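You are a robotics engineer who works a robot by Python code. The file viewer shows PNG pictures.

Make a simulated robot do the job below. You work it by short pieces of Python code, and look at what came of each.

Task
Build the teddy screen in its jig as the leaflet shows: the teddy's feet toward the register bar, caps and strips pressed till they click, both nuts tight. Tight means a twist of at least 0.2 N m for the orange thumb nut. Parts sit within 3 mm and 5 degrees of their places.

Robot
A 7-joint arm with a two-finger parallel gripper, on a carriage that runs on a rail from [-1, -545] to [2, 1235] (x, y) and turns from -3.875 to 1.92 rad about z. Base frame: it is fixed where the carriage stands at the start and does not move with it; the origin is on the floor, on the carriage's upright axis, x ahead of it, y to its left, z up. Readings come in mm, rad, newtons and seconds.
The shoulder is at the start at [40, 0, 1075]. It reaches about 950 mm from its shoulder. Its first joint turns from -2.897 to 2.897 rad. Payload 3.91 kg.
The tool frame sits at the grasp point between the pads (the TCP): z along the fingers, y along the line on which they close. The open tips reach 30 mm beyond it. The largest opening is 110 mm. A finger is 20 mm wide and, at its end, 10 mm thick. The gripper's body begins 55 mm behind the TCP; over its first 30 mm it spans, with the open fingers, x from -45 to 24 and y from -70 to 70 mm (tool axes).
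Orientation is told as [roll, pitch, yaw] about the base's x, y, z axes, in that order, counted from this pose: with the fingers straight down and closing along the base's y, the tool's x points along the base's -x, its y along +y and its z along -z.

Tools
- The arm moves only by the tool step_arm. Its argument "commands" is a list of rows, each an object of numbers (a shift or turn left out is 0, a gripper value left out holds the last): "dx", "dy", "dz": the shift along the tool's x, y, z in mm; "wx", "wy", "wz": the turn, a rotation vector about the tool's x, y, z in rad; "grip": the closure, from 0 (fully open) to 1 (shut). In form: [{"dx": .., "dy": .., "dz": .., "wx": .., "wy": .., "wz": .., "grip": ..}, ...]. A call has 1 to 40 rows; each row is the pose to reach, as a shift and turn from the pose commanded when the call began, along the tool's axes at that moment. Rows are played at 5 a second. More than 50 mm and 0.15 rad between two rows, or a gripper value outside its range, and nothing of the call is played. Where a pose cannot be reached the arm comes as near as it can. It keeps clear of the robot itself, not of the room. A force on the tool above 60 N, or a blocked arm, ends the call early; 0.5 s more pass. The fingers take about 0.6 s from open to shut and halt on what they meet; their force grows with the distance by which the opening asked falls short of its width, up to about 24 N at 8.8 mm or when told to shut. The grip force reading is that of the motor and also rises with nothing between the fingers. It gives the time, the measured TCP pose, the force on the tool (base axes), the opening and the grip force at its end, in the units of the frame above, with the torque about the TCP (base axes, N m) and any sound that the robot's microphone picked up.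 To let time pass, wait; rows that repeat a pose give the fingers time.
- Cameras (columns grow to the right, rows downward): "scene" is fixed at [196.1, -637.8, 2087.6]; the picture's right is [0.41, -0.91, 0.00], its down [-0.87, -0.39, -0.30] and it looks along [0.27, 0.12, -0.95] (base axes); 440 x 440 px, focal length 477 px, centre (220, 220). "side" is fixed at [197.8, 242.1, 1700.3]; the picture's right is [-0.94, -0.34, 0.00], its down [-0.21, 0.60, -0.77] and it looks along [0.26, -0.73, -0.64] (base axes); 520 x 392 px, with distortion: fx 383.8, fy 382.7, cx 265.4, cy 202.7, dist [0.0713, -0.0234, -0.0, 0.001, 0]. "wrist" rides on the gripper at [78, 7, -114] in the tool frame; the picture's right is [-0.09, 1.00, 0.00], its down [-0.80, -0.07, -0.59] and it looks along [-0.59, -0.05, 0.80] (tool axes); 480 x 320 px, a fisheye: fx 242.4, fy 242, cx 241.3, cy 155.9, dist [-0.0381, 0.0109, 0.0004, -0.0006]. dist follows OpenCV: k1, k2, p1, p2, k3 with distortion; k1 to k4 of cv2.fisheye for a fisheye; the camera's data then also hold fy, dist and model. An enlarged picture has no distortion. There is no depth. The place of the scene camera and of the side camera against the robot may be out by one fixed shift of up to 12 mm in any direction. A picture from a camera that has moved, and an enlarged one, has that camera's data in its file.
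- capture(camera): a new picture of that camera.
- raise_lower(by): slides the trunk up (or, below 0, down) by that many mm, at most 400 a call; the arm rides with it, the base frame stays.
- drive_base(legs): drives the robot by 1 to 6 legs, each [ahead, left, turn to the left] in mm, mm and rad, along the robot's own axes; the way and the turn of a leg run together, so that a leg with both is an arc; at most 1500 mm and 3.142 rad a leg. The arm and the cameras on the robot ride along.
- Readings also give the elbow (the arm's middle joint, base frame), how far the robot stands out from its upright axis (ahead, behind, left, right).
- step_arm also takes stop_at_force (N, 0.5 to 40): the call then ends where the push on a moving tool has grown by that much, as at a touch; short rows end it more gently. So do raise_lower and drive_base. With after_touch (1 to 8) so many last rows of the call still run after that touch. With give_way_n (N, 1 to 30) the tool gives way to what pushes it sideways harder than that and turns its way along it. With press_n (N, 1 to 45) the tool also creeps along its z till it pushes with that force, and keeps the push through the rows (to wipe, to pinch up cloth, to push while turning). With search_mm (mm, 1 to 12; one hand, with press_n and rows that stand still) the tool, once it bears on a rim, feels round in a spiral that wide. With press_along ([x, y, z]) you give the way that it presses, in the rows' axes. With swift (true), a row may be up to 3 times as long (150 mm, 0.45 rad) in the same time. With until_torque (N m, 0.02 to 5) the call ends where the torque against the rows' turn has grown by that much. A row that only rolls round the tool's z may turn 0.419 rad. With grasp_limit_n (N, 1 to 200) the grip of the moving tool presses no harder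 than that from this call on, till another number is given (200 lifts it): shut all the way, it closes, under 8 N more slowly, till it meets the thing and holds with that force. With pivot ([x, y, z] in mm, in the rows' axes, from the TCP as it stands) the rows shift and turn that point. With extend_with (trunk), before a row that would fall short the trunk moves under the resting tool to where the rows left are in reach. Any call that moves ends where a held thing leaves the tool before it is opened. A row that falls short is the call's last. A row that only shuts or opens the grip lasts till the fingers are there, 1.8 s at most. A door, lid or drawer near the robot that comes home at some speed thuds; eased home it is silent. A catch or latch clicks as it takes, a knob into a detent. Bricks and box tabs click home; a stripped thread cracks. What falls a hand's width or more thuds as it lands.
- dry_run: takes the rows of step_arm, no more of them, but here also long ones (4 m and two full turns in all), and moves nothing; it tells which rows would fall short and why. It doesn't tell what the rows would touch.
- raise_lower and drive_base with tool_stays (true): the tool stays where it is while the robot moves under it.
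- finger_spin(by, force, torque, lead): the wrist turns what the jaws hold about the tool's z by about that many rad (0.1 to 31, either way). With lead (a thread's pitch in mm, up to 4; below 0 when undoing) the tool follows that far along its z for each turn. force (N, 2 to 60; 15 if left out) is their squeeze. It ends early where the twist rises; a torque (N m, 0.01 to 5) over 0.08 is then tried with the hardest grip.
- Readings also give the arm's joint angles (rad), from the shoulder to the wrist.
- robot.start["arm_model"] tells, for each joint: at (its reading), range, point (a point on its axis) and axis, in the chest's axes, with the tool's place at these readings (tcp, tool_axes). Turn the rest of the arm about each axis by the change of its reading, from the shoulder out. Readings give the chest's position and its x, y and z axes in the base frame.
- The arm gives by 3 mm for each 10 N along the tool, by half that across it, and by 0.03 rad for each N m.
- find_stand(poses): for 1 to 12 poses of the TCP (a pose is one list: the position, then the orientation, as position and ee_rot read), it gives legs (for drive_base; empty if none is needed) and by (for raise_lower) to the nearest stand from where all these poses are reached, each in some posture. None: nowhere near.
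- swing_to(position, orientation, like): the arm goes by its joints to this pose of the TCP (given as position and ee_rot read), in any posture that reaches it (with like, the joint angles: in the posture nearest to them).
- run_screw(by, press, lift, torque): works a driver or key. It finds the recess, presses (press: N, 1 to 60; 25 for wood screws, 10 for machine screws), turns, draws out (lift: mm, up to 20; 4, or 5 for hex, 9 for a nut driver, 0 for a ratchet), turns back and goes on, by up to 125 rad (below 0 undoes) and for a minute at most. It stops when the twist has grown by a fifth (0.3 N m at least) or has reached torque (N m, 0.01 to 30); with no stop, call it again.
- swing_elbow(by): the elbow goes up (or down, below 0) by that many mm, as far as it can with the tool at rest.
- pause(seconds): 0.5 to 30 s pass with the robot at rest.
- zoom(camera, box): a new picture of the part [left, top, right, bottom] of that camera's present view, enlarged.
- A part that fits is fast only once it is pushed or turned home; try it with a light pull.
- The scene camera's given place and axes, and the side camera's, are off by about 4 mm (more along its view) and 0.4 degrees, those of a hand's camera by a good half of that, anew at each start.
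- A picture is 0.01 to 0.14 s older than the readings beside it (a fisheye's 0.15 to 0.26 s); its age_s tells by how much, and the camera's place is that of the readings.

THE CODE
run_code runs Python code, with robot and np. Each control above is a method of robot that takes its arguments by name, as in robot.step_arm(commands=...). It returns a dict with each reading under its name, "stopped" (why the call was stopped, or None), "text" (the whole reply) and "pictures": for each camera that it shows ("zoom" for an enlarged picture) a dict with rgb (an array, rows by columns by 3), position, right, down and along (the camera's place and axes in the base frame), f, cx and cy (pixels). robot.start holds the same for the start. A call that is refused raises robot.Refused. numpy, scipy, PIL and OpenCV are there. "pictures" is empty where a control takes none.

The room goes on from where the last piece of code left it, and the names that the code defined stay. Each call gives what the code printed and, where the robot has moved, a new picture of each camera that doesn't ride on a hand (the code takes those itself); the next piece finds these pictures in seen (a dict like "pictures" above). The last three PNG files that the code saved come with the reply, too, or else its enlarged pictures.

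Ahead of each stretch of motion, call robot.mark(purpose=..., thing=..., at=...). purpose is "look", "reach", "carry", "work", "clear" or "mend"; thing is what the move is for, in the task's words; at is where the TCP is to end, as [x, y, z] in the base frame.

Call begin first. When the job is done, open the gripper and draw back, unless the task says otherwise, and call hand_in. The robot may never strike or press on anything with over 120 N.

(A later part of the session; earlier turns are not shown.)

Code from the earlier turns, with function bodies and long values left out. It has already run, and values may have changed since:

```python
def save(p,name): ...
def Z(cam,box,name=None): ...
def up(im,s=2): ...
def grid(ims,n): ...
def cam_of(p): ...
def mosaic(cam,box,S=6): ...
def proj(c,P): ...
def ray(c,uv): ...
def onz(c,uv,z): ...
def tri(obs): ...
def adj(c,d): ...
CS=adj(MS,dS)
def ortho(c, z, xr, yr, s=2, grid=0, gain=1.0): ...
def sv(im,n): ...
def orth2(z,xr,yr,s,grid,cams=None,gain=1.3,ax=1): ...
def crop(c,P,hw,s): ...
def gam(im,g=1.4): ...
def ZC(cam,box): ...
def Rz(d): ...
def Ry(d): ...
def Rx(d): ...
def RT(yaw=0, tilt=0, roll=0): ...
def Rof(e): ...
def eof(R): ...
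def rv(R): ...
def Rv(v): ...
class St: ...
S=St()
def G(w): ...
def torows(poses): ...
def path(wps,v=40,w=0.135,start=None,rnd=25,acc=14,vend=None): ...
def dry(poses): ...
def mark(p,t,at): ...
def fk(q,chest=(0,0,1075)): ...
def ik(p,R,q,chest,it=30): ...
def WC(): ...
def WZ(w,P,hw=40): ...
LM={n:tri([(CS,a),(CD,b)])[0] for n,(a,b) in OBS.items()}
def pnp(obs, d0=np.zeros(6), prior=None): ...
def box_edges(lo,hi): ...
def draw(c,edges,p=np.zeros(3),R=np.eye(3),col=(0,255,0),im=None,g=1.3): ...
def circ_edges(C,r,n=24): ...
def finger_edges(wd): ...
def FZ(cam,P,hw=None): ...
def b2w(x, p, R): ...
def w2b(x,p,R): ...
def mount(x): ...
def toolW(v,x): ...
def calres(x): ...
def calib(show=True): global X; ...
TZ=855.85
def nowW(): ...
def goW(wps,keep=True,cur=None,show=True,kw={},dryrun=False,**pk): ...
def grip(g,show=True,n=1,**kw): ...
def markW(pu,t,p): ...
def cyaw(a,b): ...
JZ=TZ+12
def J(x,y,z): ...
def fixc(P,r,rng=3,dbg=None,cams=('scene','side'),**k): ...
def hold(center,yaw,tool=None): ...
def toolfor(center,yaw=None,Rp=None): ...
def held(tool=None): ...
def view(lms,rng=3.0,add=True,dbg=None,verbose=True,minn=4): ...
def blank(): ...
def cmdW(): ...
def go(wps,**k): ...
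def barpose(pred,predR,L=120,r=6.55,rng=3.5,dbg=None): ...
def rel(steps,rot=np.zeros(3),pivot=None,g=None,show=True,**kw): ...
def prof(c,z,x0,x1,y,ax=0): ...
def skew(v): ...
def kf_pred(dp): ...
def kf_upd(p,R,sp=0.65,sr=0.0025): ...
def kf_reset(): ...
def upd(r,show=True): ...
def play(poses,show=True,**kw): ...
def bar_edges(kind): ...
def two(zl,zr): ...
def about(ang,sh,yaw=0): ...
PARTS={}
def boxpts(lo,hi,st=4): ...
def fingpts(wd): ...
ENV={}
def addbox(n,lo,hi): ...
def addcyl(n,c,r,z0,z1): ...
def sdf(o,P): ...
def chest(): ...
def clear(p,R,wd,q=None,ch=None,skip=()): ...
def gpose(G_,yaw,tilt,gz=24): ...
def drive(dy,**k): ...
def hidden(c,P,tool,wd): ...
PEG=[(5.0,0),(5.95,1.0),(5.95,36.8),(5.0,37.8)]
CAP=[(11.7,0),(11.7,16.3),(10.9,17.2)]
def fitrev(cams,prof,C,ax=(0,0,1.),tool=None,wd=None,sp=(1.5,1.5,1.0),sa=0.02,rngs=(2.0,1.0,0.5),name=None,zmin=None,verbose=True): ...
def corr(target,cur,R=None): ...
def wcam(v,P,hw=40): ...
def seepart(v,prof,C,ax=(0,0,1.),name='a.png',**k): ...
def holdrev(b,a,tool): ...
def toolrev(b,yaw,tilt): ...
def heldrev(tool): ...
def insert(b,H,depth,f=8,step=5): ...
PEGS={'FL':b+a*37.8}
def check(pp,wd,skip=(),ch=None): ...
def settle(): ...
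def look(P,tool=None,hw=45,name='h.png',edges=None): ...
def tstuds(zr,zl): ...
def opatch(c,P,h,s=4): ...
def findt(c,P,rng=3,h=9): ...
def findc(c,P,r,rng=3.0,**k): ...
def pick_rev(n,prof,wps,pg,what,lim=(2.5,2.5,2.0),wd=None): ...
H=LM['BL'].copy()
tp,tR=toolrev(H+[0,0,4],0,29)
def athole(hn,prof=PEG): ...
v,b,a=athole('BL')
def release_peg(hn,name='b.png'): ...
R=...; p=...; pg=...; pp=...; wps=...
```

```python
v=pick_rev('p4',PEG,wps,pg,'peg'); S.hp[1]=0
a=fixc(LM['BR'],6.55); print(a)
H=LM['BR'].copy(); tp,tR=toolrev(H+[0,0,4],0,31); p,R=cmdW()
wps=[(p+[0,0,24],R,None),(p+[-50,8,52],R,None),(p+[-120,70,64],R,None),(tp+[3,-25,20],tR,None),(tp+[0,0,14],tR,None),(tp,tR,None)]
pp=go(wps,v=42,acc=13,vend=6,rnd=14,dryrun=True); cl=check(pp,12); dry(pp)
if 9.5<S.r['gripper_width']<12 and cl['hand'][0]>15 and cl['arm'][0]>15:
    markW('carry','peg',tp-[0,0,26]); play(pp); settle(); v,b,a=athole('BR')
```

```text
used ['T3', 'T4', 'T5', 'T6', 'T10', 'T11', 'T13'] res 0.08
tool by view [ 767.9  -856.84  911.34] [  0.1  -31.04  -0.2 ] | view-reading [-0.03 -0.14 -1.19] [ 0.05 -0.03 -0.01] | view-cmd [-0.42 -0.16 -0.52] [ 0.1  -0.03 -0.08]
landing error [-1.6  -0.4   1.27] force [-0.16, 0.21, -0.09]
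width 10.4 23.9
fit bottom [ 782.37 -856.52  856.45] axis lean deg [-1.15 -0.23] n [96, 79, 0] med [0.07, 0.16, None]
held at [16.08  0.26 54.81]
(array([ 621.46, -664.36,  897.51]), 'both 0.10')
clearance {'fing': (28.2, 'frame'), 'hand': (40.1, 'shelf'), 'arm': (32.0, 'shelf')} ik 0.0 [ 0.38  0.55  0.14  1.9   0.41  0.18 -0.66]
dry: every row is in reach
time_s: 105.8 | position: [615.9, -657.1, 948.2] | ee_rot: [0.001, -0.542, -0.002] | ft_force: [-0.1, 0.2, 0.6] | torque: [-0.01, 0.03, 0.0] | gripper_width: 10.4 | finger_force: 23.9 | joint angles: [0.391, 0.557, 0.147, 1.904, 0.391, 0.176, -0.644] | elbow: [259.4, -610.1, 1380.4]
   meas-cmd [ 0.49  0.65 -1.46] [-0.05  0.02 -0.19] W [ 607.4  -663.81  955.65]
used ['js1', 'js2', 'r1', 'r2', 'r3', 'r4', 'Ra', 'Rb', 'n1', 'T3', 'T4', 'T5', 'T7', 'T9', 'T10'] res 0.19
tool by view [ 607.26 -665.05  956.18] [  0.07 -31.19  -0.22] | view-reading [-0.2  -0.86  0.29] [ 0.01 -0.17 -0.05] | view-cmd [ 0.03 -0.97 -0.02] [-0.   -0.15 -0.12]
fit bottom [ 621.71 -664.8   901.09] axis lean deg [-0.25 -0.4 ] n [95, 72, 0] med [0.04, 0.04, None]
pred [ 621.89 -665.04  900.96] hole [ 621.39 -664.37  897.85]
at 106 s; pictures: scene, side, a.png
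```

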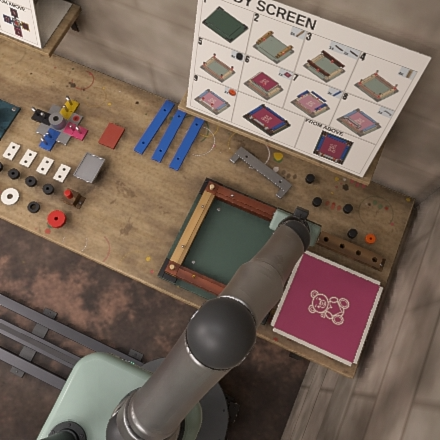

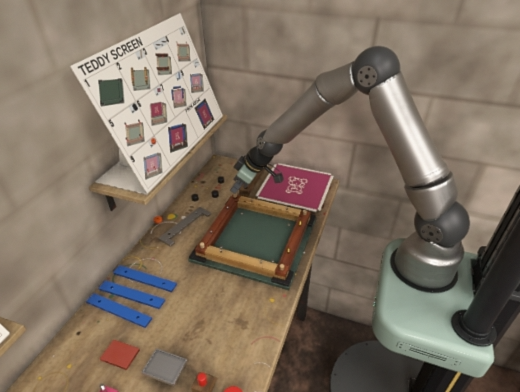

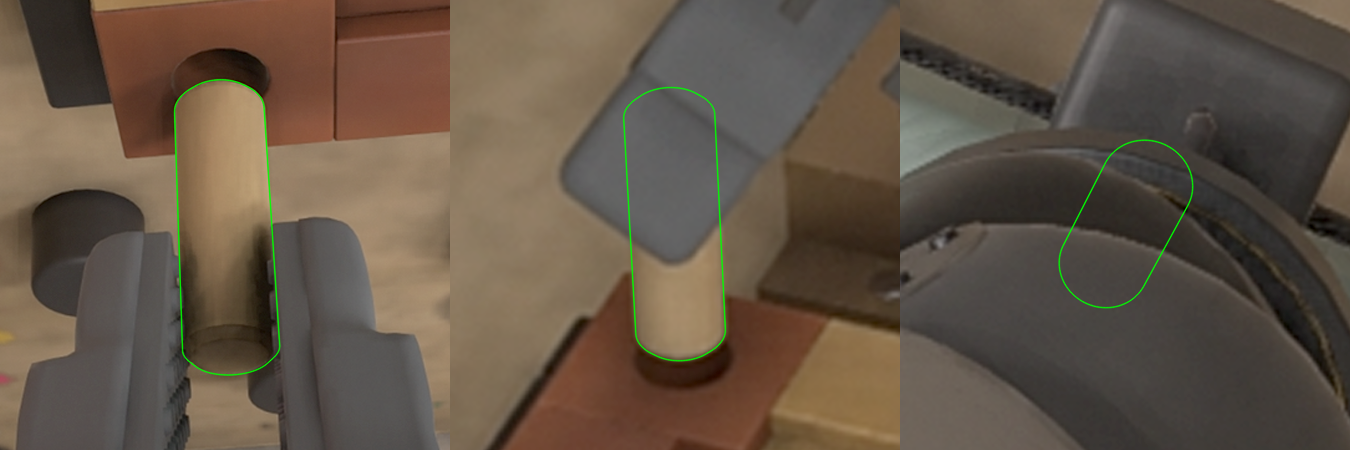

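```python
r=insert(b,(621.2,-664.35,JZ+30),22)
if nowW()[0][2]<935: release_peg('BR')
def lowpose(xy,zlow,yaw,tilt,back=6):
    """pads' centre line crosses the part's axis 'back' mm from the tips; lowest finger corner at zlow"""
    t=np.radians(tilt); return gpose([xy[0],xy[1],zlow+back*np.cos(t)+10*np.sin(t)],yaw,tilt,30-back)
q0=np.array(S.r['joint angles'])
for n,skip in(('c4',()),('c2',('c4',)),('c3',('c4','c2')),('c1',('c4','c2','c3'))):
    for yaw,tilt in[(0,0),(0,10),(0,15),(0,20),(0,25),(0,30),(0,35),(20,35),(35,35),(0,40),(30,40)]:
        p,R=lowpose(PARTS[n],TZ+3,yaw,tilt); o,q,e=clear(p,R,38,q0,skip=(n,'table')+skip)
        if o['hand'][0]>12 and o['arm'][0]>12 and e<1e-3: print(n,yaw,tilt,o,'J4',q[3].round(2))
```

```text
time_s: 108.1 | position: [615.2, -656.4, 923.7] | ee_rot: [0.001, -0.542, -0.001] | ft_force: [0.7, 0.3, -1.0] | torque: [-0.01, 0.03, -0.03] | gripper_width: 10.4 | finger_force: 23.7 | joint angles: [0.421, 0.606, 0.185, 1.916, 0.391, 0.113, -0.663] | elbow: [269.3, -622.0, 1365.1]
   meas-cmd [-0.05  0.44  0.22] [-0.02  0.03 -0.07] W [ 606.65 -663.19  931.19]
fit bottom [ 620.45 -663.92  871.95] axis lean deg [-0.03  0.04] n [56, 0, 0] med [0.05, None, None]
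c4 0 10 {'fing': (5.9, 'n1'), 'hand': (30.1, 'shelf'), 'arm': (21.5, 'shelf')} J4 1.16
c4 0 15 {'fing': (5.9, 'n1'), 'hand': (47.0, 'shelf'), 'arm': (38.4, 'shelf')} J4 1.26
c4 0 20 {'fing': (5.9, 'n1'), 'hand': (59.9, 'rack'), 'arm': (56.4, 'shelf')} J4 1.35
c4 0 25 {'fing': (5.9, 'n1'), 'hand': (56.0, 'rack'), 'arm': (75.0, 'shelf')} J4 1.43
c4 0 30 {'fing': (5.9, 'n1'), 'hand': (51.5, 'rack'), 'arm': (89.7, 'rwall')} J4 1.5
c4 0 35 {'fing': (5.9, 'n1'), 'hand': (44.0, 'screen'), 'arm': (89.6, 'rwall')} J4 1.56
c4 20 35 {'fing': (2.9, 'rack'), 'hand': (42.4, 'screen'), 'arm': (44.7, 'rwall')} J4 1.43
c4 35 35 {'fing': (0.2, 'rack'), 'hand': (22.2, 'rwall'), 'arm': (14.3, 'rwall')} J4 1.28
c4 0 40 {'fing': (5.9, 'n1'), 'hand': (31.3, 'screen'), 'arm': (89.6, 'rwall')} J4 1.62
c4 30 40 {'fing': (-0.0, 'rack'), 'hand': (23.9, 'rwall'), 'arm': (16.0, 'rwall')} J4 1.37
c2 0 25 {'fing': (34.7, 'c1'), 'hand': (35.9, 'shelf'), 'arm': (27.7, 'shelf')} J4 1.43
c2 0 30 {'fing': (34.6, 'c1'), 'hand': (30.4, 'pegBR'), 'arm': (47.3, 'shelf')} J4 1.51
c2 0 35 {'fing': (34.7, 'c1'), 'hand': (23.7, 'pegBR'), 'arm': (67.1, 'shelf')} J4 1.58
c2 20 35 {'fing': (28.9, 'jig'), 'hand': (12.1, 'pegBR'), 'arm': (60.2, 'shelf')} J4 1.48
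c2 35 35 {'fing': (24.9, 'jig'), 'hand': (21.5, 'pegBR'), 'arm': (47.1, 'shelf')} J4 1.36
c2 0 40 {'fing': (30.5, 'frame'), 'hand': (16.4, 'pegBR'), 'arm': (86.7, 'shelf')} J4 1.64
c2 30 40 {'fing': (23.7, 'jig'), 'hand': (13.9, 'pegBR'), 'arm': (70.1, 'shelf')} J4 1.45
c3 0 25 {'fing': (50.8, 'n1'), 'hand': (22.9, 'shelf'), 'arm': (14.5, 'shelf')} J4 1.22
c3 0 30 {'fing': (49.6, 'n1'), 'hand': (42.3, 'shelf'), 'arm': (33.8, 'shelf')} J4 1.31
c3 0 35 {'fing': (48.4, 'n1'), 'hand': (45.6, 'screen'), 'arm': (53.5, 'shelf')} J4 1.38
c3 20 35 {'fing': (50.3, 'n1'), 'hand': (47.4, 'rack'), 'arm': (58.7, 'shelf')} J4 1.25
c3 35 35 {'fing': (50.1, 'rack'), 'hand': (46.6, 'rack'), 'arm': (49.4, 'rwall')} J4 1.09
c3 0 40 {'fing': (46.8, 'n1'), 'hand': (32.2, 'screen'), 'arm': (73.2, 'shelf')} J4 1.45
c3 30 40 {'fing': (47.4, 'rack'), 'hand': (36.8, 'screen'), 'arm': (51.1, 'rwall')} J4 1.19
c1 0 35 {'fing': (8.2, 'reg'), 'hand': (16.0, 'pegBR'), 'arm': (24.0, 'shelf')} J4 1.38
c1 20 35 {'fing': (8.2, 'reg'), 'hand': (24.9, 'pegBR'), 'arm': (19.4, 'shelf')} J4 1.29
c1 35 35 {'fing': (9.3, 'reg'), 'hand': (20.7, 'shelf'), 'arm': (12.4, 'shelf')} J4 1.16
c1 30 40 {'fing': (9.4, 'reg'), 'hand': (38.8, 'frame'), 'arm': (31.6, 'shelf')} J4 1.26
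at 109 s; pictures: scene, side, b.png
```

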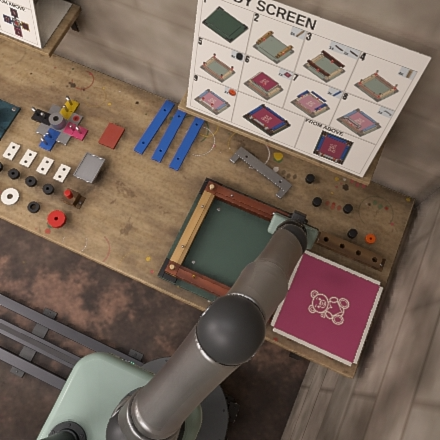

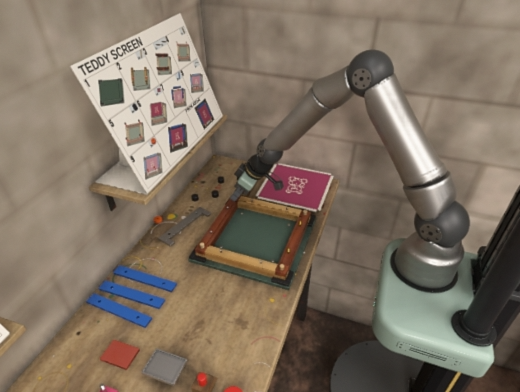

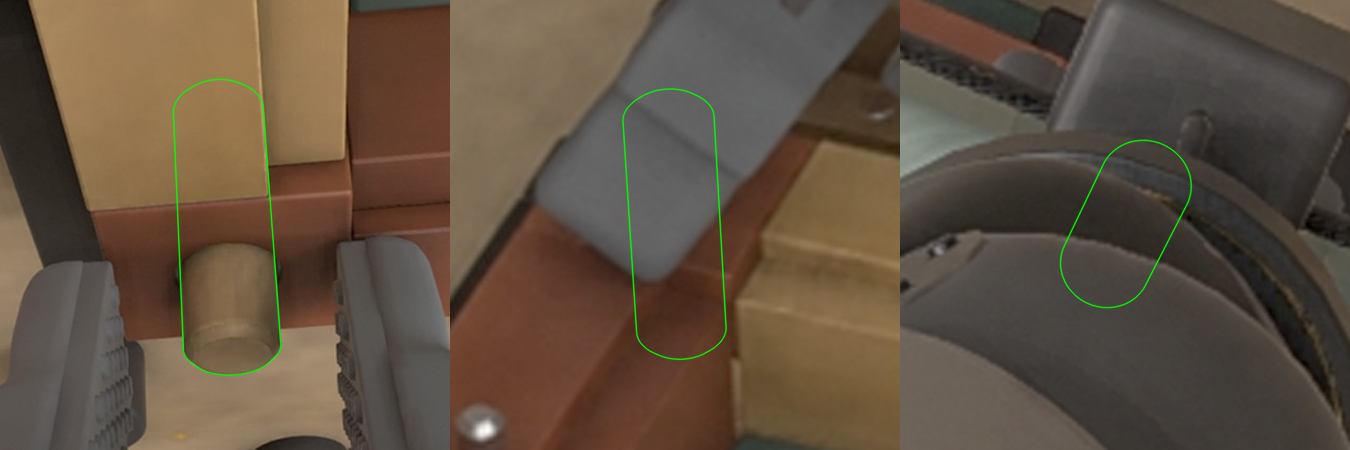

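```python
p,R=cmdW(); pg,Rg=lowpose(PARTS['c1'],TZ+4,18,36)
wps=[(p+[0,0,24],R,None),(pg+[-75,-15,56],Rg,G(38)),(pg+[-12,-3,30],Rg,G(38)),(pg+[0,0,14],Rg,G(38)),(pg,Rg,G(38))]
pp=go(wps,v=42,acc=14,vend=6,rnd=12,dryrun=True); cl=check(pp,38,('c1',)); dry(pp)
print(clear(pg,Rg,38,q0,skip=('c1','table'))[0],PEGS)
blank()
```

```text
clearance {'fing': (4.0, 'table'), 'hand': (19.2, 'shelf'), 'arm': (10.9, 'shelf')} ik 0.0 [ 0.45  1.    0.33  1.31  0.26  0.35 -0.88]
dry: every row is in reach
{'fing': (8.5, 'reg'), 'hand': (20.4, 'pegBR'), 'arm': (23.0, 'shelf')} {'FL': array([ 381.34, -422.4 ,  909.51]), 'FR': array([ 380.94, -663.41,  910.2 ]), 'BL': array([ 621.16, -424.62,  909.48]), 'BR': array([ 620.43, -663.9 ,  909.75])}
at 109 s; pictures: scene, side, a.png
```

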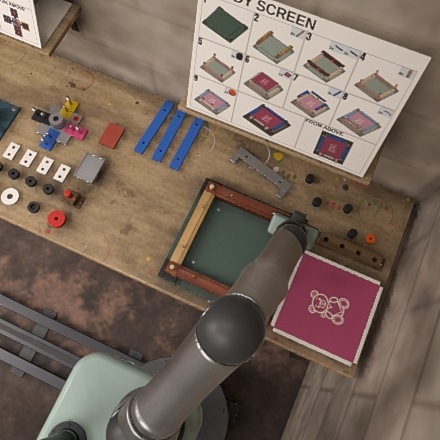

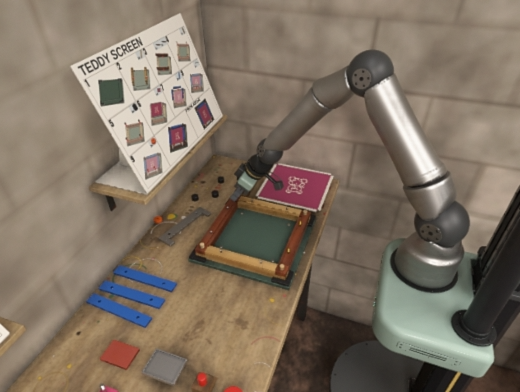

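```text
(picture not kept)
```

```python
pg,Rg=lowpose(PARTS['c1'],TZ+4,18,37.5)
wps=[(p+[0,0,24],R,None),(pg+[-70,-18,52],Rg,G(38)),(pg+[-24,-8,20],Rg,G(38)),(pg,Rg,G(38))]
pp=go(wps,v=42,acc=14,vend=6,rnd=12,dryrun=True); cl=check(pp,38,('c1',)); dry(pp)
if cl['hand'][0]>14 and cl['arm'][0]>18:
    v=pick_rev('c1',CAP,wps,pg,'cap')
```

```text
clearance {'fing': (4.0, 'table'), 'hand': (17.8, 'pegBR'), 'arm': (28.3, 'shelf')} ik 0.0 [ 0.48  1.01  0.37  1.33  0.27  0.31 -0.91]
dry: every row is in reach
used ['Ra', 'Rb', 'T5', 'T6', 'T7', 'T9', 'T10', 'T11', 'T13'] res 0.18
tool by view [ 754.62 -660.71  888.47] [ -0.27 -37.75  18.19] | view-reading [-0.56 -0.1   0.19] [ 0.01 -0.03 -0.02] | view-cmd [-0.69 -0.54 -0.47] [-0.08 -0.29  0.03]
landing error [-0.67 -0.97 -1.27] force [0.15, -0.41, -0.15]
width 22.8 23.8
fit bottom [ 769.44 -656.19  855.88] axis lean deg [0.42 0.07] n [92, 38, 9] med [0.05, 0.05, 0.05]
held at [ 7.61 -0.13 35.09]
at 112 s; pictures: scene, side, a.png
```

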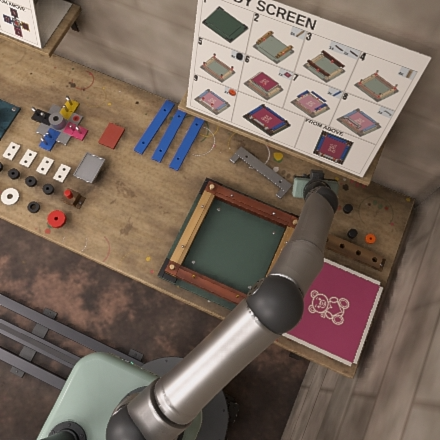

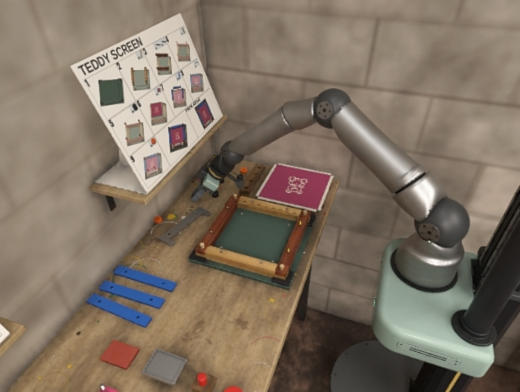

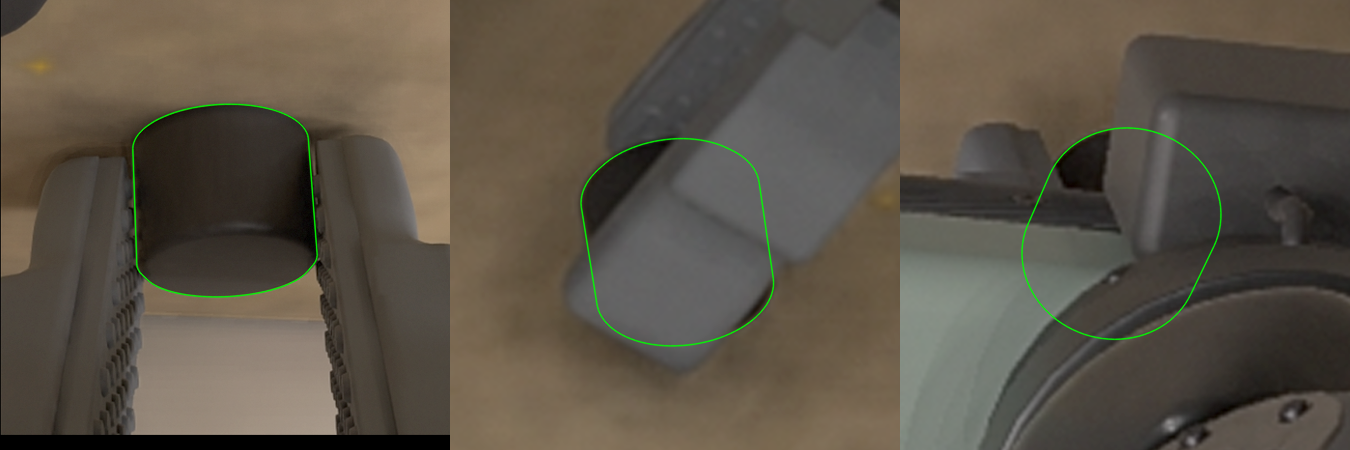

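```python
def cap_hover(hn,yaw,tilt,pre):
    H=np.r_[PEGS[hn][:2],909.8]; tp,tR=toolrev(H+[0,0,4],yaw,tilt); p,R=cmdW()
    wps=[(p+np.array(d,float),R,None) for d in pre]+[(tp+np.r_[(p-tp)[:2]/np.linalg.norm((p-tp)[:2])*22,16],tR,None),(tp+[0,0,11],tR,None),(tp,tR,None)]
    pp=go(wps,v=42,acc=13,vend=6,rnd=13,dryrun=True); cl=check(pp,23,('table',)); r=dry(pp)
    if cl['hand'][0]<14 or cl['arm'][0]<16 or cl['fing'][0]<3 or 'every row is in reach' not in r['text']: print('NOT MOVED'); return None,None,None
    markW('carry','cap',tp-[0,0,16]); play(pp,show=False); settle()
    v=view(list(LM)); b0,a0=heldrev(v['tool']); print('pred',b0)
    b,a=seepart(v,CAP,b0,a0,sp=(.8,.8,.6),sa=0.015)
    P=np.r_[PEGS[hn][:2],JZ+4]; cams=[wcam(v,H-[0,0,4],44)]+[FZ(c,H) for c in('side',)]
    pb,pa=fitrev(cams,PEG,P,tool=v['tool'],sp=(.8,.8,.2),sa=0.01,zmin=JZ+31,name='b.png',rngs=(1.5,.8,.5))
    return v,b,pb+pa*37.8
v,b,pt=cap_hover('BL',0,37.5,[(-18,-3,20),(-65,15,64)]); print(b,pt)
```

```text
clearance {'fing': (9.1, 'pegBL'), 'hand': (22.6, 'pegBR'), 'arm': (27.8, 'shelf')} ik 0.0001 [-0.45  0.57 -0.25  2.    0.71 -0.06 -0.45]
dry: every row is in reach
used ['js1', 'js2', 'S1a', 'S1b', 'S2a', 'S2b', 'S3a', 'S3b', 'Rb', 'T3', 'T4', 'T5', 'T6', 'T7', 'T9', 'T11', 'T13'] res 0.28
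tool by view [ 604.86 -424.78  945.35] [  0.12 -37.84   0.03] | view-reading [ 0.42 -0.62 -0.98] [-0.03 -0.06  0.01] | view-cmd [ 0.03 -0.54 -0.87] [ 0.22 -0.1   0.08]
pred [ 620.38 -424.83  912.98]
fit bottom [ 620.59 -424.88  912.49] axis lean deg [ 0.15 -0.31] n [93, 22, 14] med [0.05, 0.07, 0.14]
fit bottom [ 620.83 -424.3   871.85] axis lean deg [-0.01  0.01] n [25, 6] med [0.08, 0.06]
[ 620.59 -424.88  912.49] [ 620.83 -424.3   909.65]
at 116 s; pictures: scene, side, a.png, b.png
```

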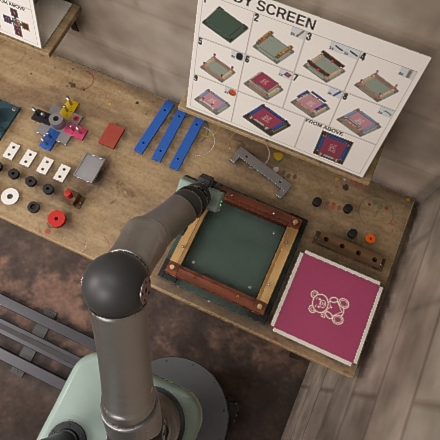

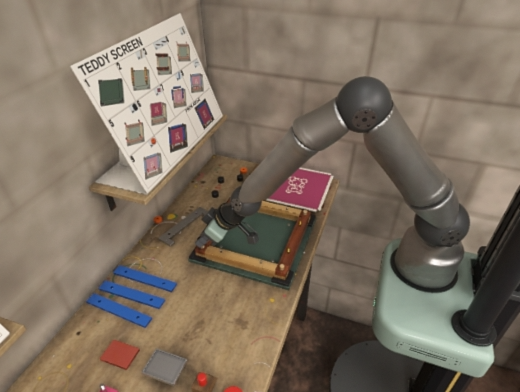

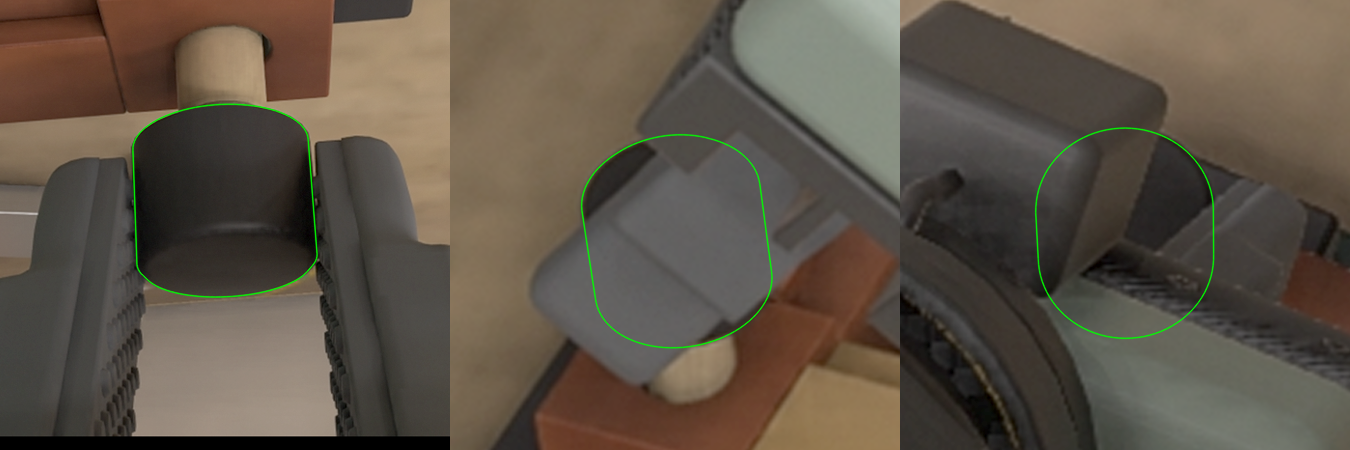

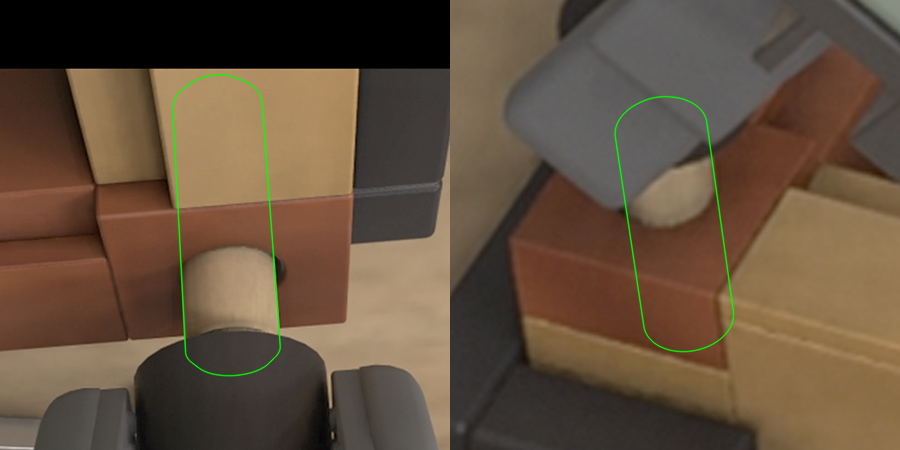

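```python
d=pt-b; markW('work','cap',nowW()[0]+[d[0],d[1],d[2]-12]); z0=nowW()[0][2]-b[2]
r=rel([(d[0],d[1],z) for z in (-0.8,d[2],d[2]-3,d[2]-6,d[2]-9,d[2]-11,d[2]-13,d[2]-15,d[2]-16.5)],stop_at_force=16)
print(r['text']); print('cap bottom',nowW()[0][2]-z0)
look(np.r_[pt[:2],905],hw=30)
```

```text
time_s: 118.2 | position: [614.2, -417.7, 924.9] | ee_rot: [-0.001, -0.672, 0.003] | ft_force: [1.5, 0.0, 8.0] | torque: [-0.01, -0.17, -0.03] | gripper_width: 22.8 | finger_force: 24.1 | joint angles: [-0.374, 0.592, -0.168, 2.004, 0.66, -0.122, -0.41] | elbow: [265.3, -446.2, 1368.2]
   meas-cmd [ 1.06 -0.9   5.44] [ 0.08 -0.73 -0.02] W [ 606.13 -424.57  932.33]
time_s: 118.2
position: [614.2, -417.7, 924.9]
ee_rot: [-0.001, -0.672, 0.003]
ft_force: [1.5, 0.0, 8.0]
torque: [-0.01, -0.17, -0.03]
gripper_width: 22.8
finger_force: 24.1
joint angles: [-0.374, 0.592, -0.168, 2.004, 0.66, -0.122, -0.41]
elbow: [265.3, -446.2, 1368.2]
joints allow a turn about the tool's z of: [5.061, -5.411]
trunk travel left (down, up): [-520.0, 70.0]
robot x, y, heading: [-2.6, -529.7, 0.006]
stands out: [643.0, 209.0, 1976.0, 227.0]
chest position: [-1.5, -529.1, 1076.3]
chest axes: [[1.0, 0.0076, 0.0003], [-0.0076, 1.0, 0.0001], [-0.0003, -0.0001, 1.0]]
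cap bottom 898.4875479405356
at 118 s; pictures: scene, side, h.png
```

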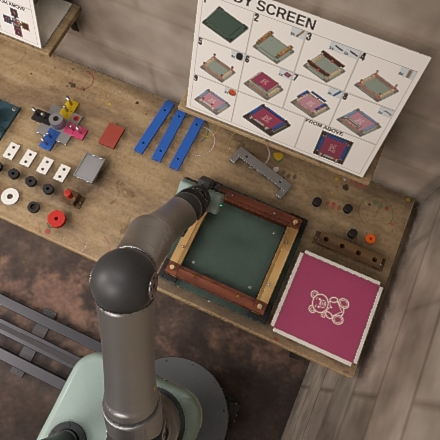

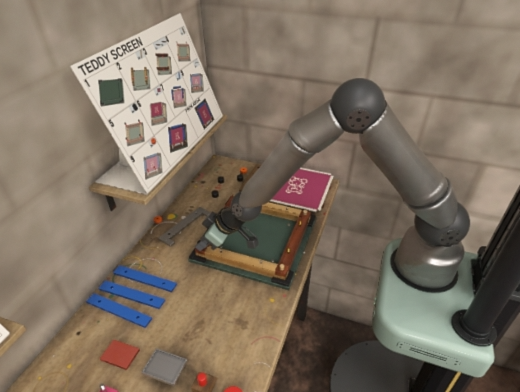

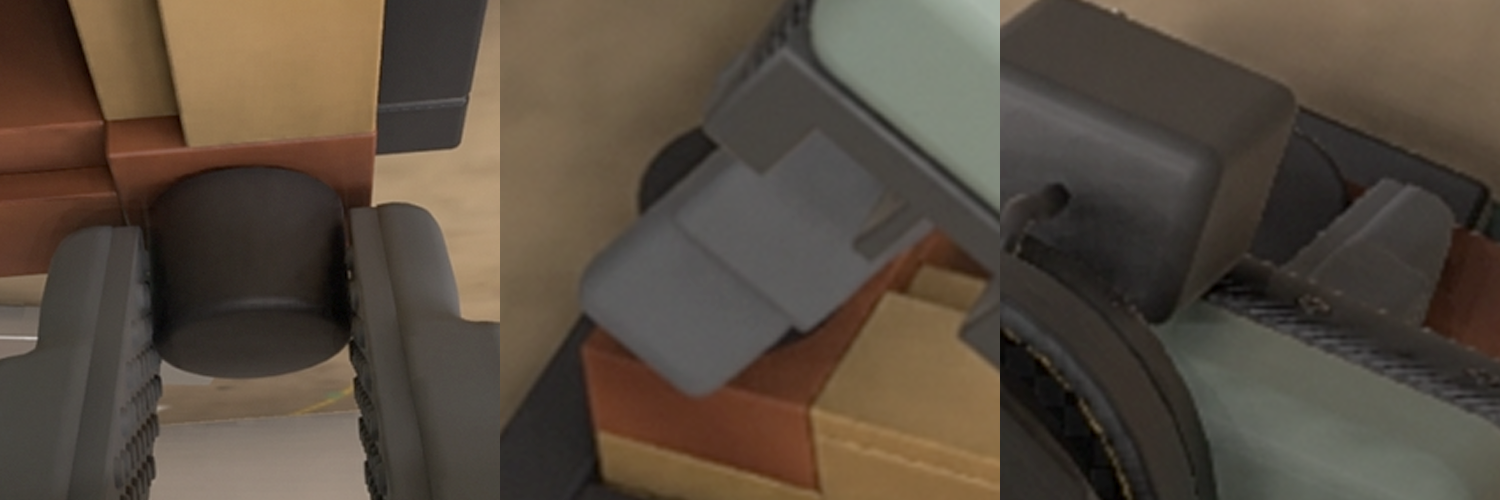

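```python
r=rel([(0.2,0,-2),(0.4,0,-4),(0.6,0,-6),(0.8,0,-8)],stop_at_force=13)
print([l for l in r['text'].split('\n')][-3:], r.keys()); print('cap bottom',nowW()[0][2]-z0)
look(np.r_[pt[:2],905],hw=30)
```

```text
time_s: 119.7 | position: [614.7, -416.2, 923.6] | ee_rot: [-0.003, -0.672, 0.005] | ft_force: [-0.7, -0.4, 2.4] | torque: [0.01, -0.13, 0.0] | gripper_width: 22.8 | finger_force: 24.1 | joint angles: [-0.377, 0.593, -0.169, 2.004, 0.658, -0.126, -0.408] | elbow: [267.2, -442.1, 1367.6] | heard: snap | stopped in row 4: the force on the tool changed by as much as was asked; the commanded pose now lies on the row's line, as far along as the tool got
   meas-cmd [1.56 0.6  4.14] [-0.01 -0.73  0.03] W [ 606.63 -423.07  931.03]
STOPPED: stopped in row 4: the force on the tool changed by as much as was asked; the commanded pose now lies on the row's line, as far along as the tool got
['chest axes: [[1.0, 0.0076, 0.0002], [-0.0076, 1.0, -0.0002], [-0.0002, 0.0002, 1.0]]', 'heard: snap', "stopped in row 4: the force on the tool changed by as much as was asked; the commanded pose now lies on the row's line, as far along as the tool got"] dict_keys(['stopped', 'text', 'time_s', 'position', 'ee_rot', 'ft_force', 'torque', 'gripper_width', 'finger_force', 'joint angles', 'elbow', "joints allow a turn about the tool's z of", 'trunk travel left (down, up)', 'robot x, y, heading', 'stands out', 'chest position', 'chest axes', 'heard', 'stopped in row 4', 'pictures'])
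cap bottom 897.1870722038942
at 120 s; pictures: scene, side, h.png
```

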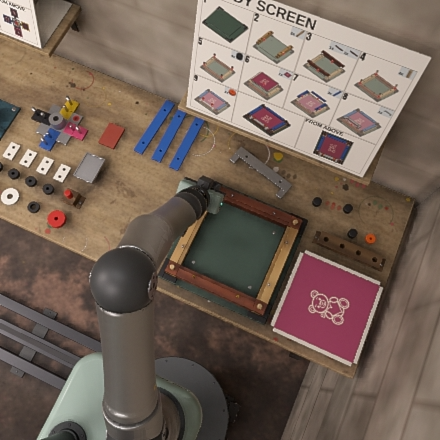

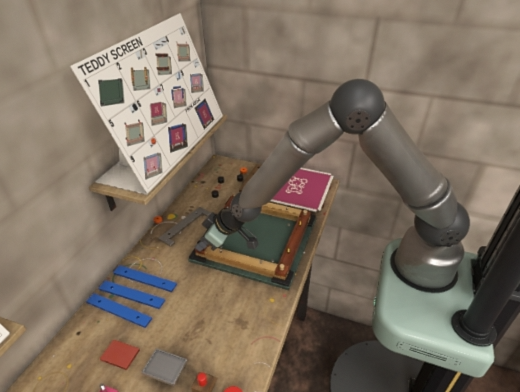

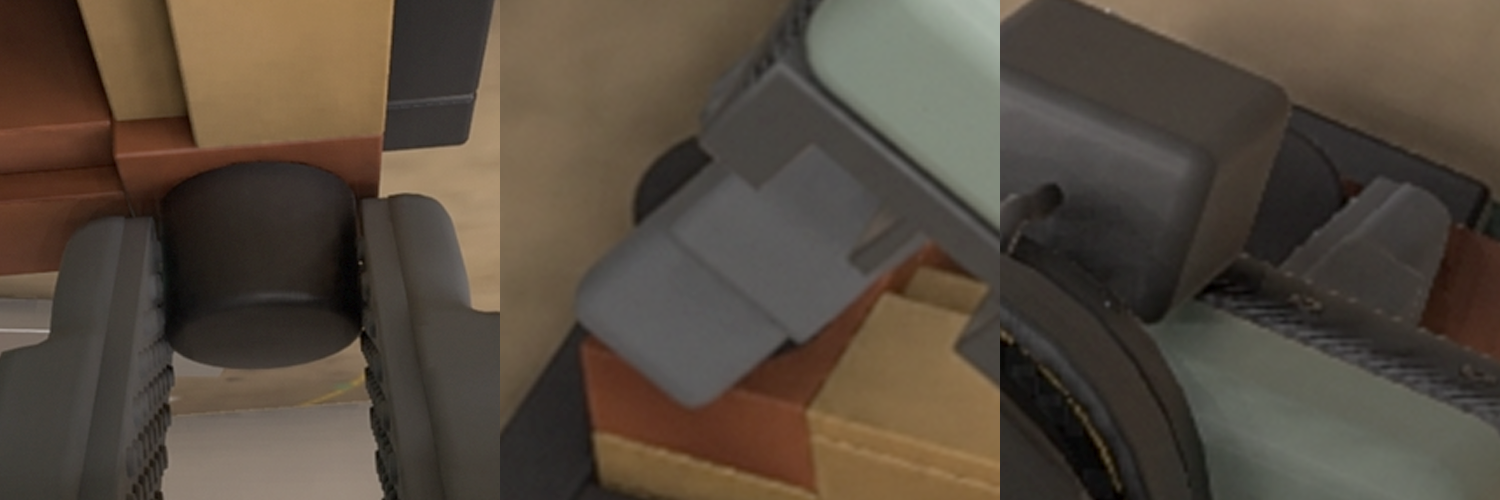

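```python
r=rel([(0,0,2),(0,0,4.5)],stop_at_force=6); settle(); print(S.r['mean force'],'cap bottom',nowW()[0][2]-z0)
look(np.r_[pt[:2],895],hw=35)
```

```text
time_s: 120.5 | position: [613.5, -416.9, 925.8] | ee_rot: [-0.006, -0.665, 0.008] | ft_force: [-0.1, -0.1, -2.3] | torque: [0.05, -0.07, 0.03] | gripper_width: 22.8 | finger_force: 24.2 | joint angles: [-0.398, 0.588, -0.195, 2.002, 0.668, -0.103, -0.414] | elbow: [262.0, -441.2, 1370.6]
   meas-cmd [-1.2 -0.7 -2.3] [-0.14  0.4   0.07] W [ 605.43 -423.77  933.23]
[-0.79, 0.15, -2.27] cap bottom 899.3878974743369
at 121 s; pictures: scene, side, h.png
```

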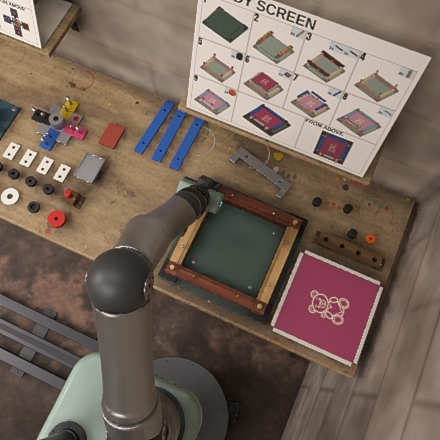

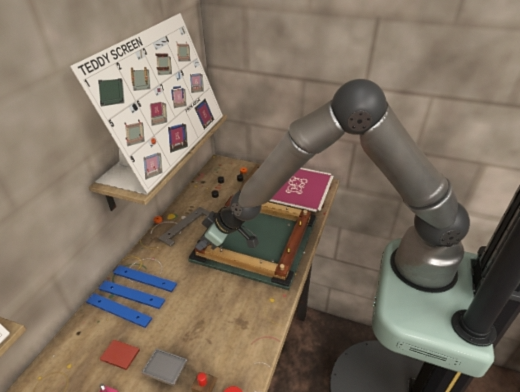

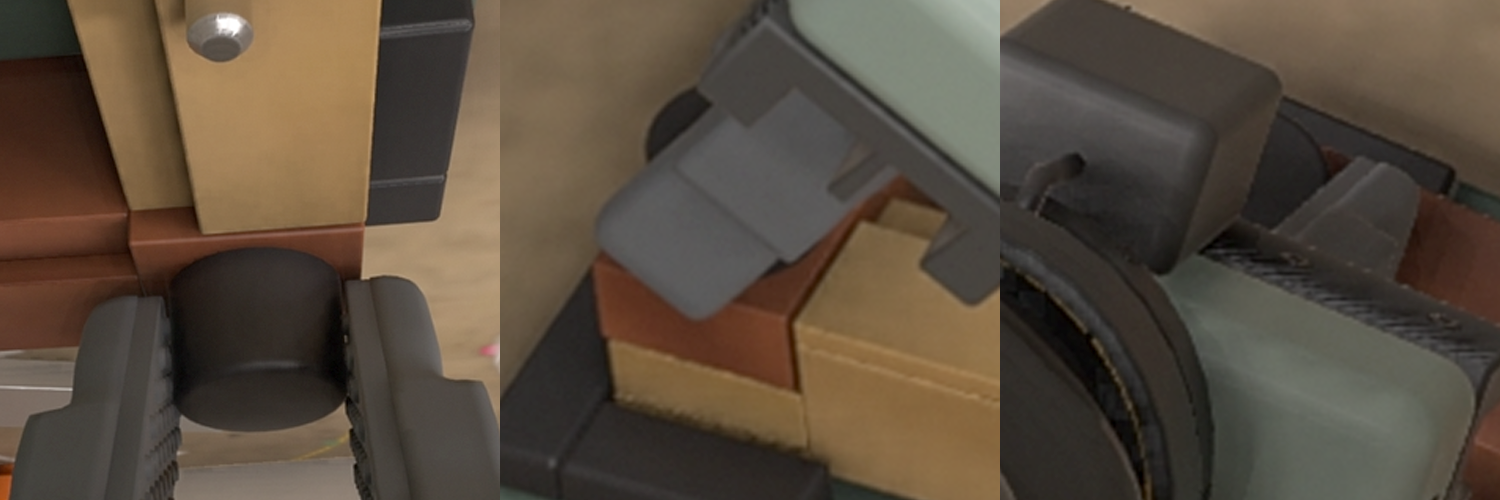

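```python
def cap_release(hn,down):
    markW('clear','cap',nowW()[0]+[0,0,25])
    rel([(0,0,-down)],show=False); grip(G(38),show=False); ENV.pop('peg'+hn,None); addcyl('cap'+hn,PEGS[hn],11.8,898,916)
cap_release('BL',2.5)
p,R=cmdW(); pg,Rg=lowpose(PARTS['c2'],TZ+4.5,0,27)
wps=[(p+[0,0,28],R,None),(pg+[-62,70,72],Rg,G(38)),(pg+[-20,6,42],Rg,G(38)),(pg+[-6,0,16],Rg,G(38)),(pg,Rg,G(38))]
pp=go(wps,v=42,acc=14,vend=6,rnd=12,dryrun=True); cl=check(pp,38,('c2',)); r=dry(pp)
def okc(cl,r): return cl['hand'][0]>14 and cl['arm'][0]>16 and cl['fing'][0]>2.5 and 'every row is in reach' in r['text']
if okc(cl,r):
    v=pick_rev('c2',CAP,wps,pg,'cap')
    v,b,pt=cap_hover('FL',-40,27,[(-5,0,24),(-35,12,70)]); print(b,pt)
```

```text
clearance {'fing': (4.5, 'table'), 'hand': (35.2, 'pegBR'), 'arm': (33.7, 'shelf')} ik 0.0 [ 0.19  0.88 -0.12  1.47  0.56  0.39 -0.73]
dry: every row is in reach
used ['r1', 'r2', 'Rb', 'n1', 'T3', 'T4', 'T6', 'T7', 'T10'] res 0.15
tool by view [ 699.93 -698.93  891.05] [  0.14 -26.84  -0.23] | view-reading [0.2  0.04 1.25] [-0.07 -0.05 -0.03] | view-cmd [-0.52 -0.5   0.59] [ 0.06  0.09 -0.08]
landing error [-2.02 -1.7  -0.57] force [-0.08, 0.22, -0.14]
width 22.9 24.3
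fit bottom [ 712.9  -699.07  856.14] axis lean deg [-0.06 -0.01] n [95, 36, 0] med [0.08, 0.07, None]
held at [ 4.21 -0.17 37.02]
clearance {'fing': (11.0, 'pegFL'), 'hand': (37.6, 'pegBR'), 'arm': (34.1, 'shelf')} ik 0.0001 [-1.69  0.69 -1.29  2.43  0.64  0.37  0.64]
dry: every row is in reach
used ['js1', 'js3', 'S1b', 'S2b', 'T0', 'T1', 'T2', 'T9'] res 0.21
tool by view [ 371.98 -413.26  950.47] [ -0.07 -26.58 -40.12] | view-reading [-0.3   0.54 -0.44] [-0.1   0.01 -0.06] | view-cmd [-0.06  0.55  0.07] [-0.02  0.2  -0.12]
pred [ 381.63 -421.68  915.48]
fit bottom [ 381.36 -421.58  915.39] axis lean deg [ 2.   -0.09] n [97, 32, 75] med [0.09, 0.06, 0.08]
fit bottom [ 381.02 -422.64  871.85] axis lean deg [-0.01 -0.01] n [24, 10] med [0.05, 0.05]
[ 381.36 -421.58  915.39] [ 381.01 -422.65  909.65]
at 131 s; pictures: scene, side, a.png, b.png
```

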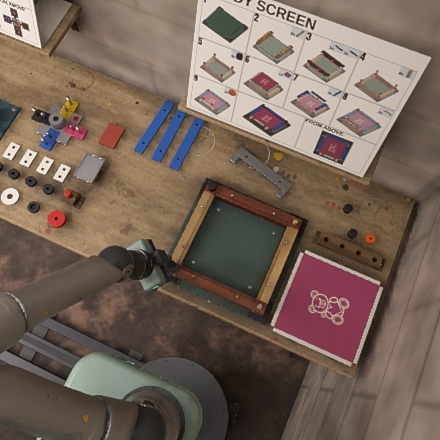

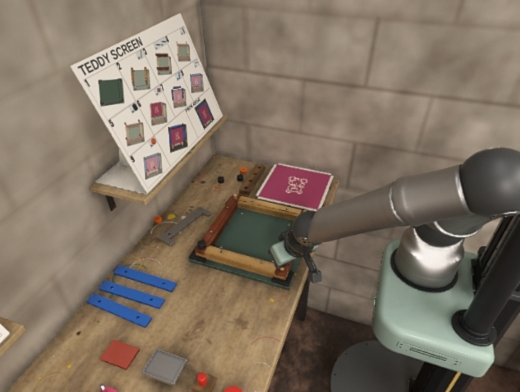

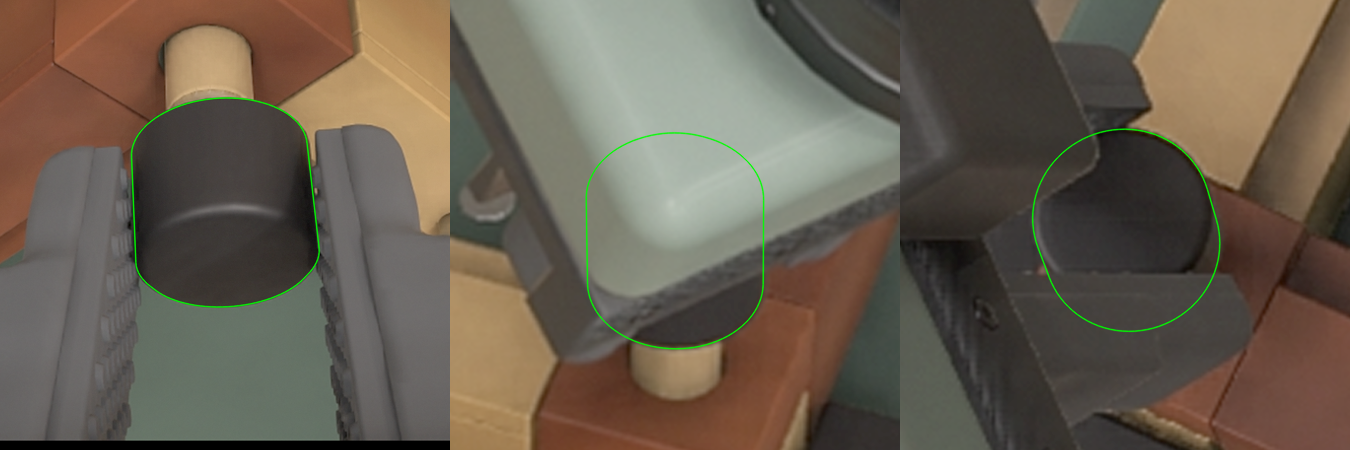

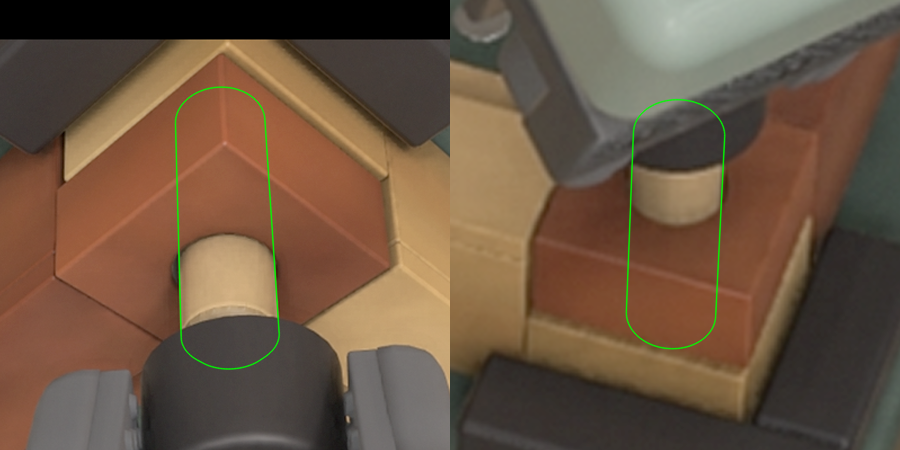

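```python
def cap_press(hn,b,pt):
    d=pt-b; markW('work','cap',nowW()[0]+[d[0],d[1],d[2]-12]); z0=nowW()[0][2]-b[2]
    r=rel([(d[0],d[1],z) for z in (d[2]*.35,d[2]+.6,d[2]-3.5,d[2]-7.5,d[2]-11,d[2]-14,d[2]-17,d[2]-20,d[2]-23,d[2]-25)],stop_at_force=20,show=False)
    print('heard',r.get('heard'),'force',r['ft_force'],'cap bottom',nowW()[0][2]-z0)
    if r.get('heard') and 'snap' in str(r['heard']):
        if not r['stopped']: print('no stop'); return False
        r=rel([(0,0,2),(0,0,4)],show=False); settle(); print('pull',S.r['mean force'],'cap bottom',nowW()[0][2]-z0)
        return S.r['mean force'][2]<-0.9
    return False
ok=cap_press('FL',b,pt); print(ok)
look(np.r_[pt[:2],900],hw=35)
```

```text
['heard: snap', "stopped in row 9: the force on the tool changed by as much as was asked; the commanded pose now lies on the row's line, as far along as the tool got"]
STOPPED: stopped in row 9: the force on the tool changed by as much as was asked; the commanded pose now lies on the row's line, as far along as the tool got
heard snap force [0.2, 0.4, 0.3] cap bottom 896.4858972808223
pull [0.19, 0.05, -1.59] cap bottom 901.8862844529774
True
at 134 s; pictures: scene, side, h.png
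```

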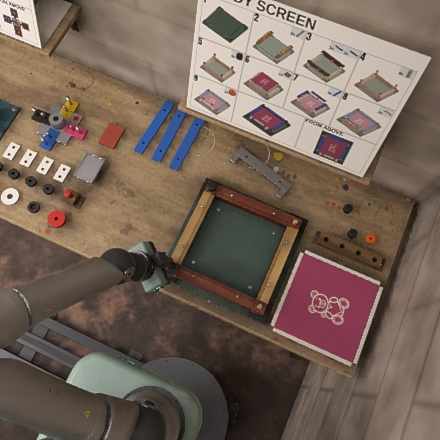

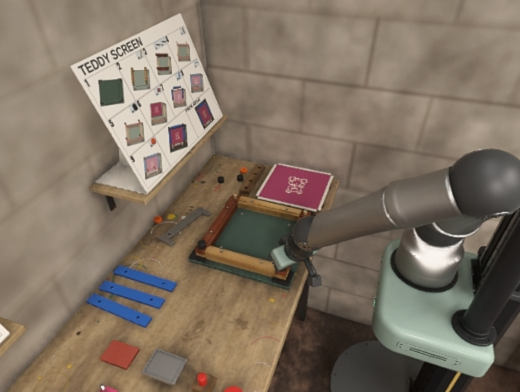

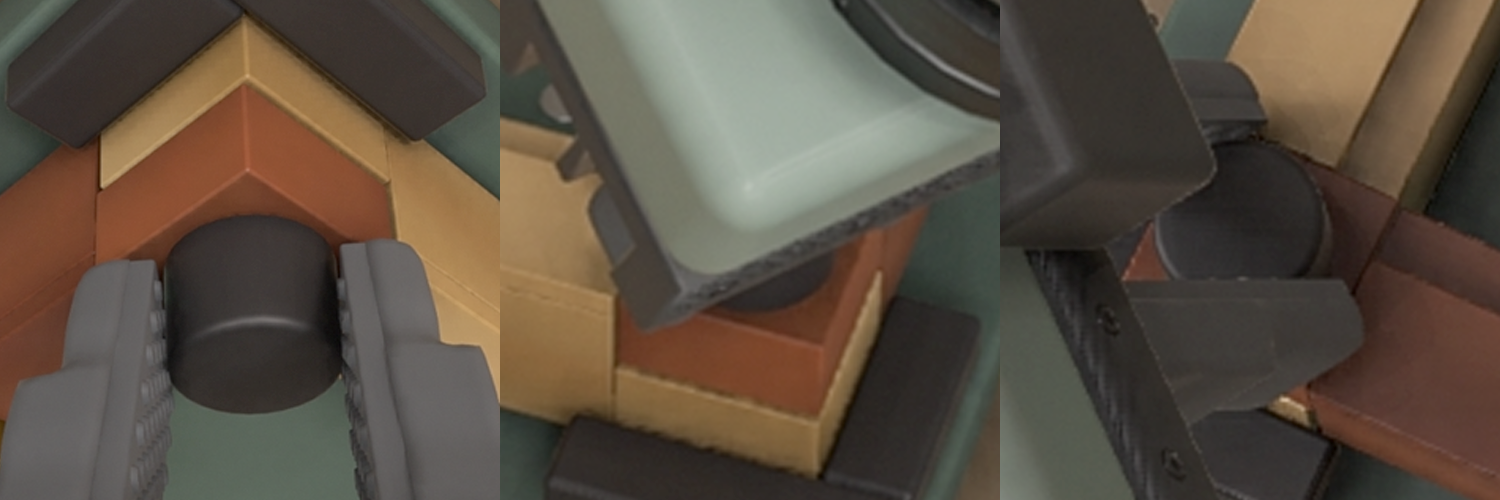

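```python
cap_release('FL',4.0)
p,R=cmdW(); pg,Rg=lowpose(PARTS['c4'],TZ+4.5,0,13)
wps=[(p+[0,0,30],R,None),((480,-520,975),RT(-15,15),G(36)),(pg+[-35,30,66],Rg,G(36)),(pg+[0,0,34],Rg,G(36)),(pg+[0,0,16],Rg,G(36)),(pg,Rg,G(36))]
pp=go(wps,v=42,acc=14,vend=6,rnd=12,dryrun=True); cl=check(pp,36,('c4',)); r=dry(pp)
if okc(cl,r):
    v=pick_rev('c4',CAP,wps,pg,'cap')
    v,b,pt=cap_hover('FR',10,13,[(0,0,30),(-25,12,70)]); print(b,pt)
```

```text
clearance {'fing': (4.5, 'table'), 'hand': (34.1, 'shelf'), 'arm': (27.1, 'shelf')} ik 0.0 [ 0.18  1.02 -0.49  1.22  0.69  0.85 -0.85]
dry: every row is in reach
used ['r1', 'r2', 'r3', 'r4', 'n1', 'T7', 'T8', 'T10'] res 0.49
tool by view [ 662.17 -815.49  890.45] [  0.22 -12.92   0.1 ] | view-reading [-0.    0.23 -0.77] [0.   0.05 0.17] | view-cmd [-0.04  0.17 -0.53] [0.12 0.02 0.16]
landing error [ 0.09  0.01 -1.39] force [0.02, 0.04, -0.18]
width 23.0 24.2
fit bottom [ 667.55 -815.45  855.79] axis lean deg [ 0.04 -0.02] n [94, 54, 0] med [0.1, 0.05, None]
held at [ 2.48 -0.11 34.75]
clearance {'fing': (9.8, 'pegFR'), 'hand': (34.2, 'shelf'), 'arm': (27.5, 'shelf')} ik 0.0 [-0.02  0.26 -0.49  2.41  0.69  0.41 -1.25]
dry: every row is in reach
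used ['js4', 'T2', 'Y0', 'Y1', 'Y2', 'Y3', 'Y4'] res 0.09
tool by view [ 374.45 -663.92  948.72] [ -0.   -12.81   9.98] | view-reading [-1.16 -0.48  0.52] [0.06 0.   0.09] | view-cmd [-1.06 -0.18  0.66] [-0.13  0.05  0.02]
pred [ 379.68 -663.12  914.28]
fit bottom [ 379.54 -663.16  913.95] axis lean deg [0.27 0.28] n [95, 36, 0] med [0.09, 0.08, None]
fit bottom [ 382.17 -663.38  871.85] axis lean deg [0. 0.] n [11, 0] med [0.1, None]
[ 379.54 -663.16  913.95] [ 382.17 -663.38  909.65]
at 144 s; pictures: scene, side, a.png, b.png
```

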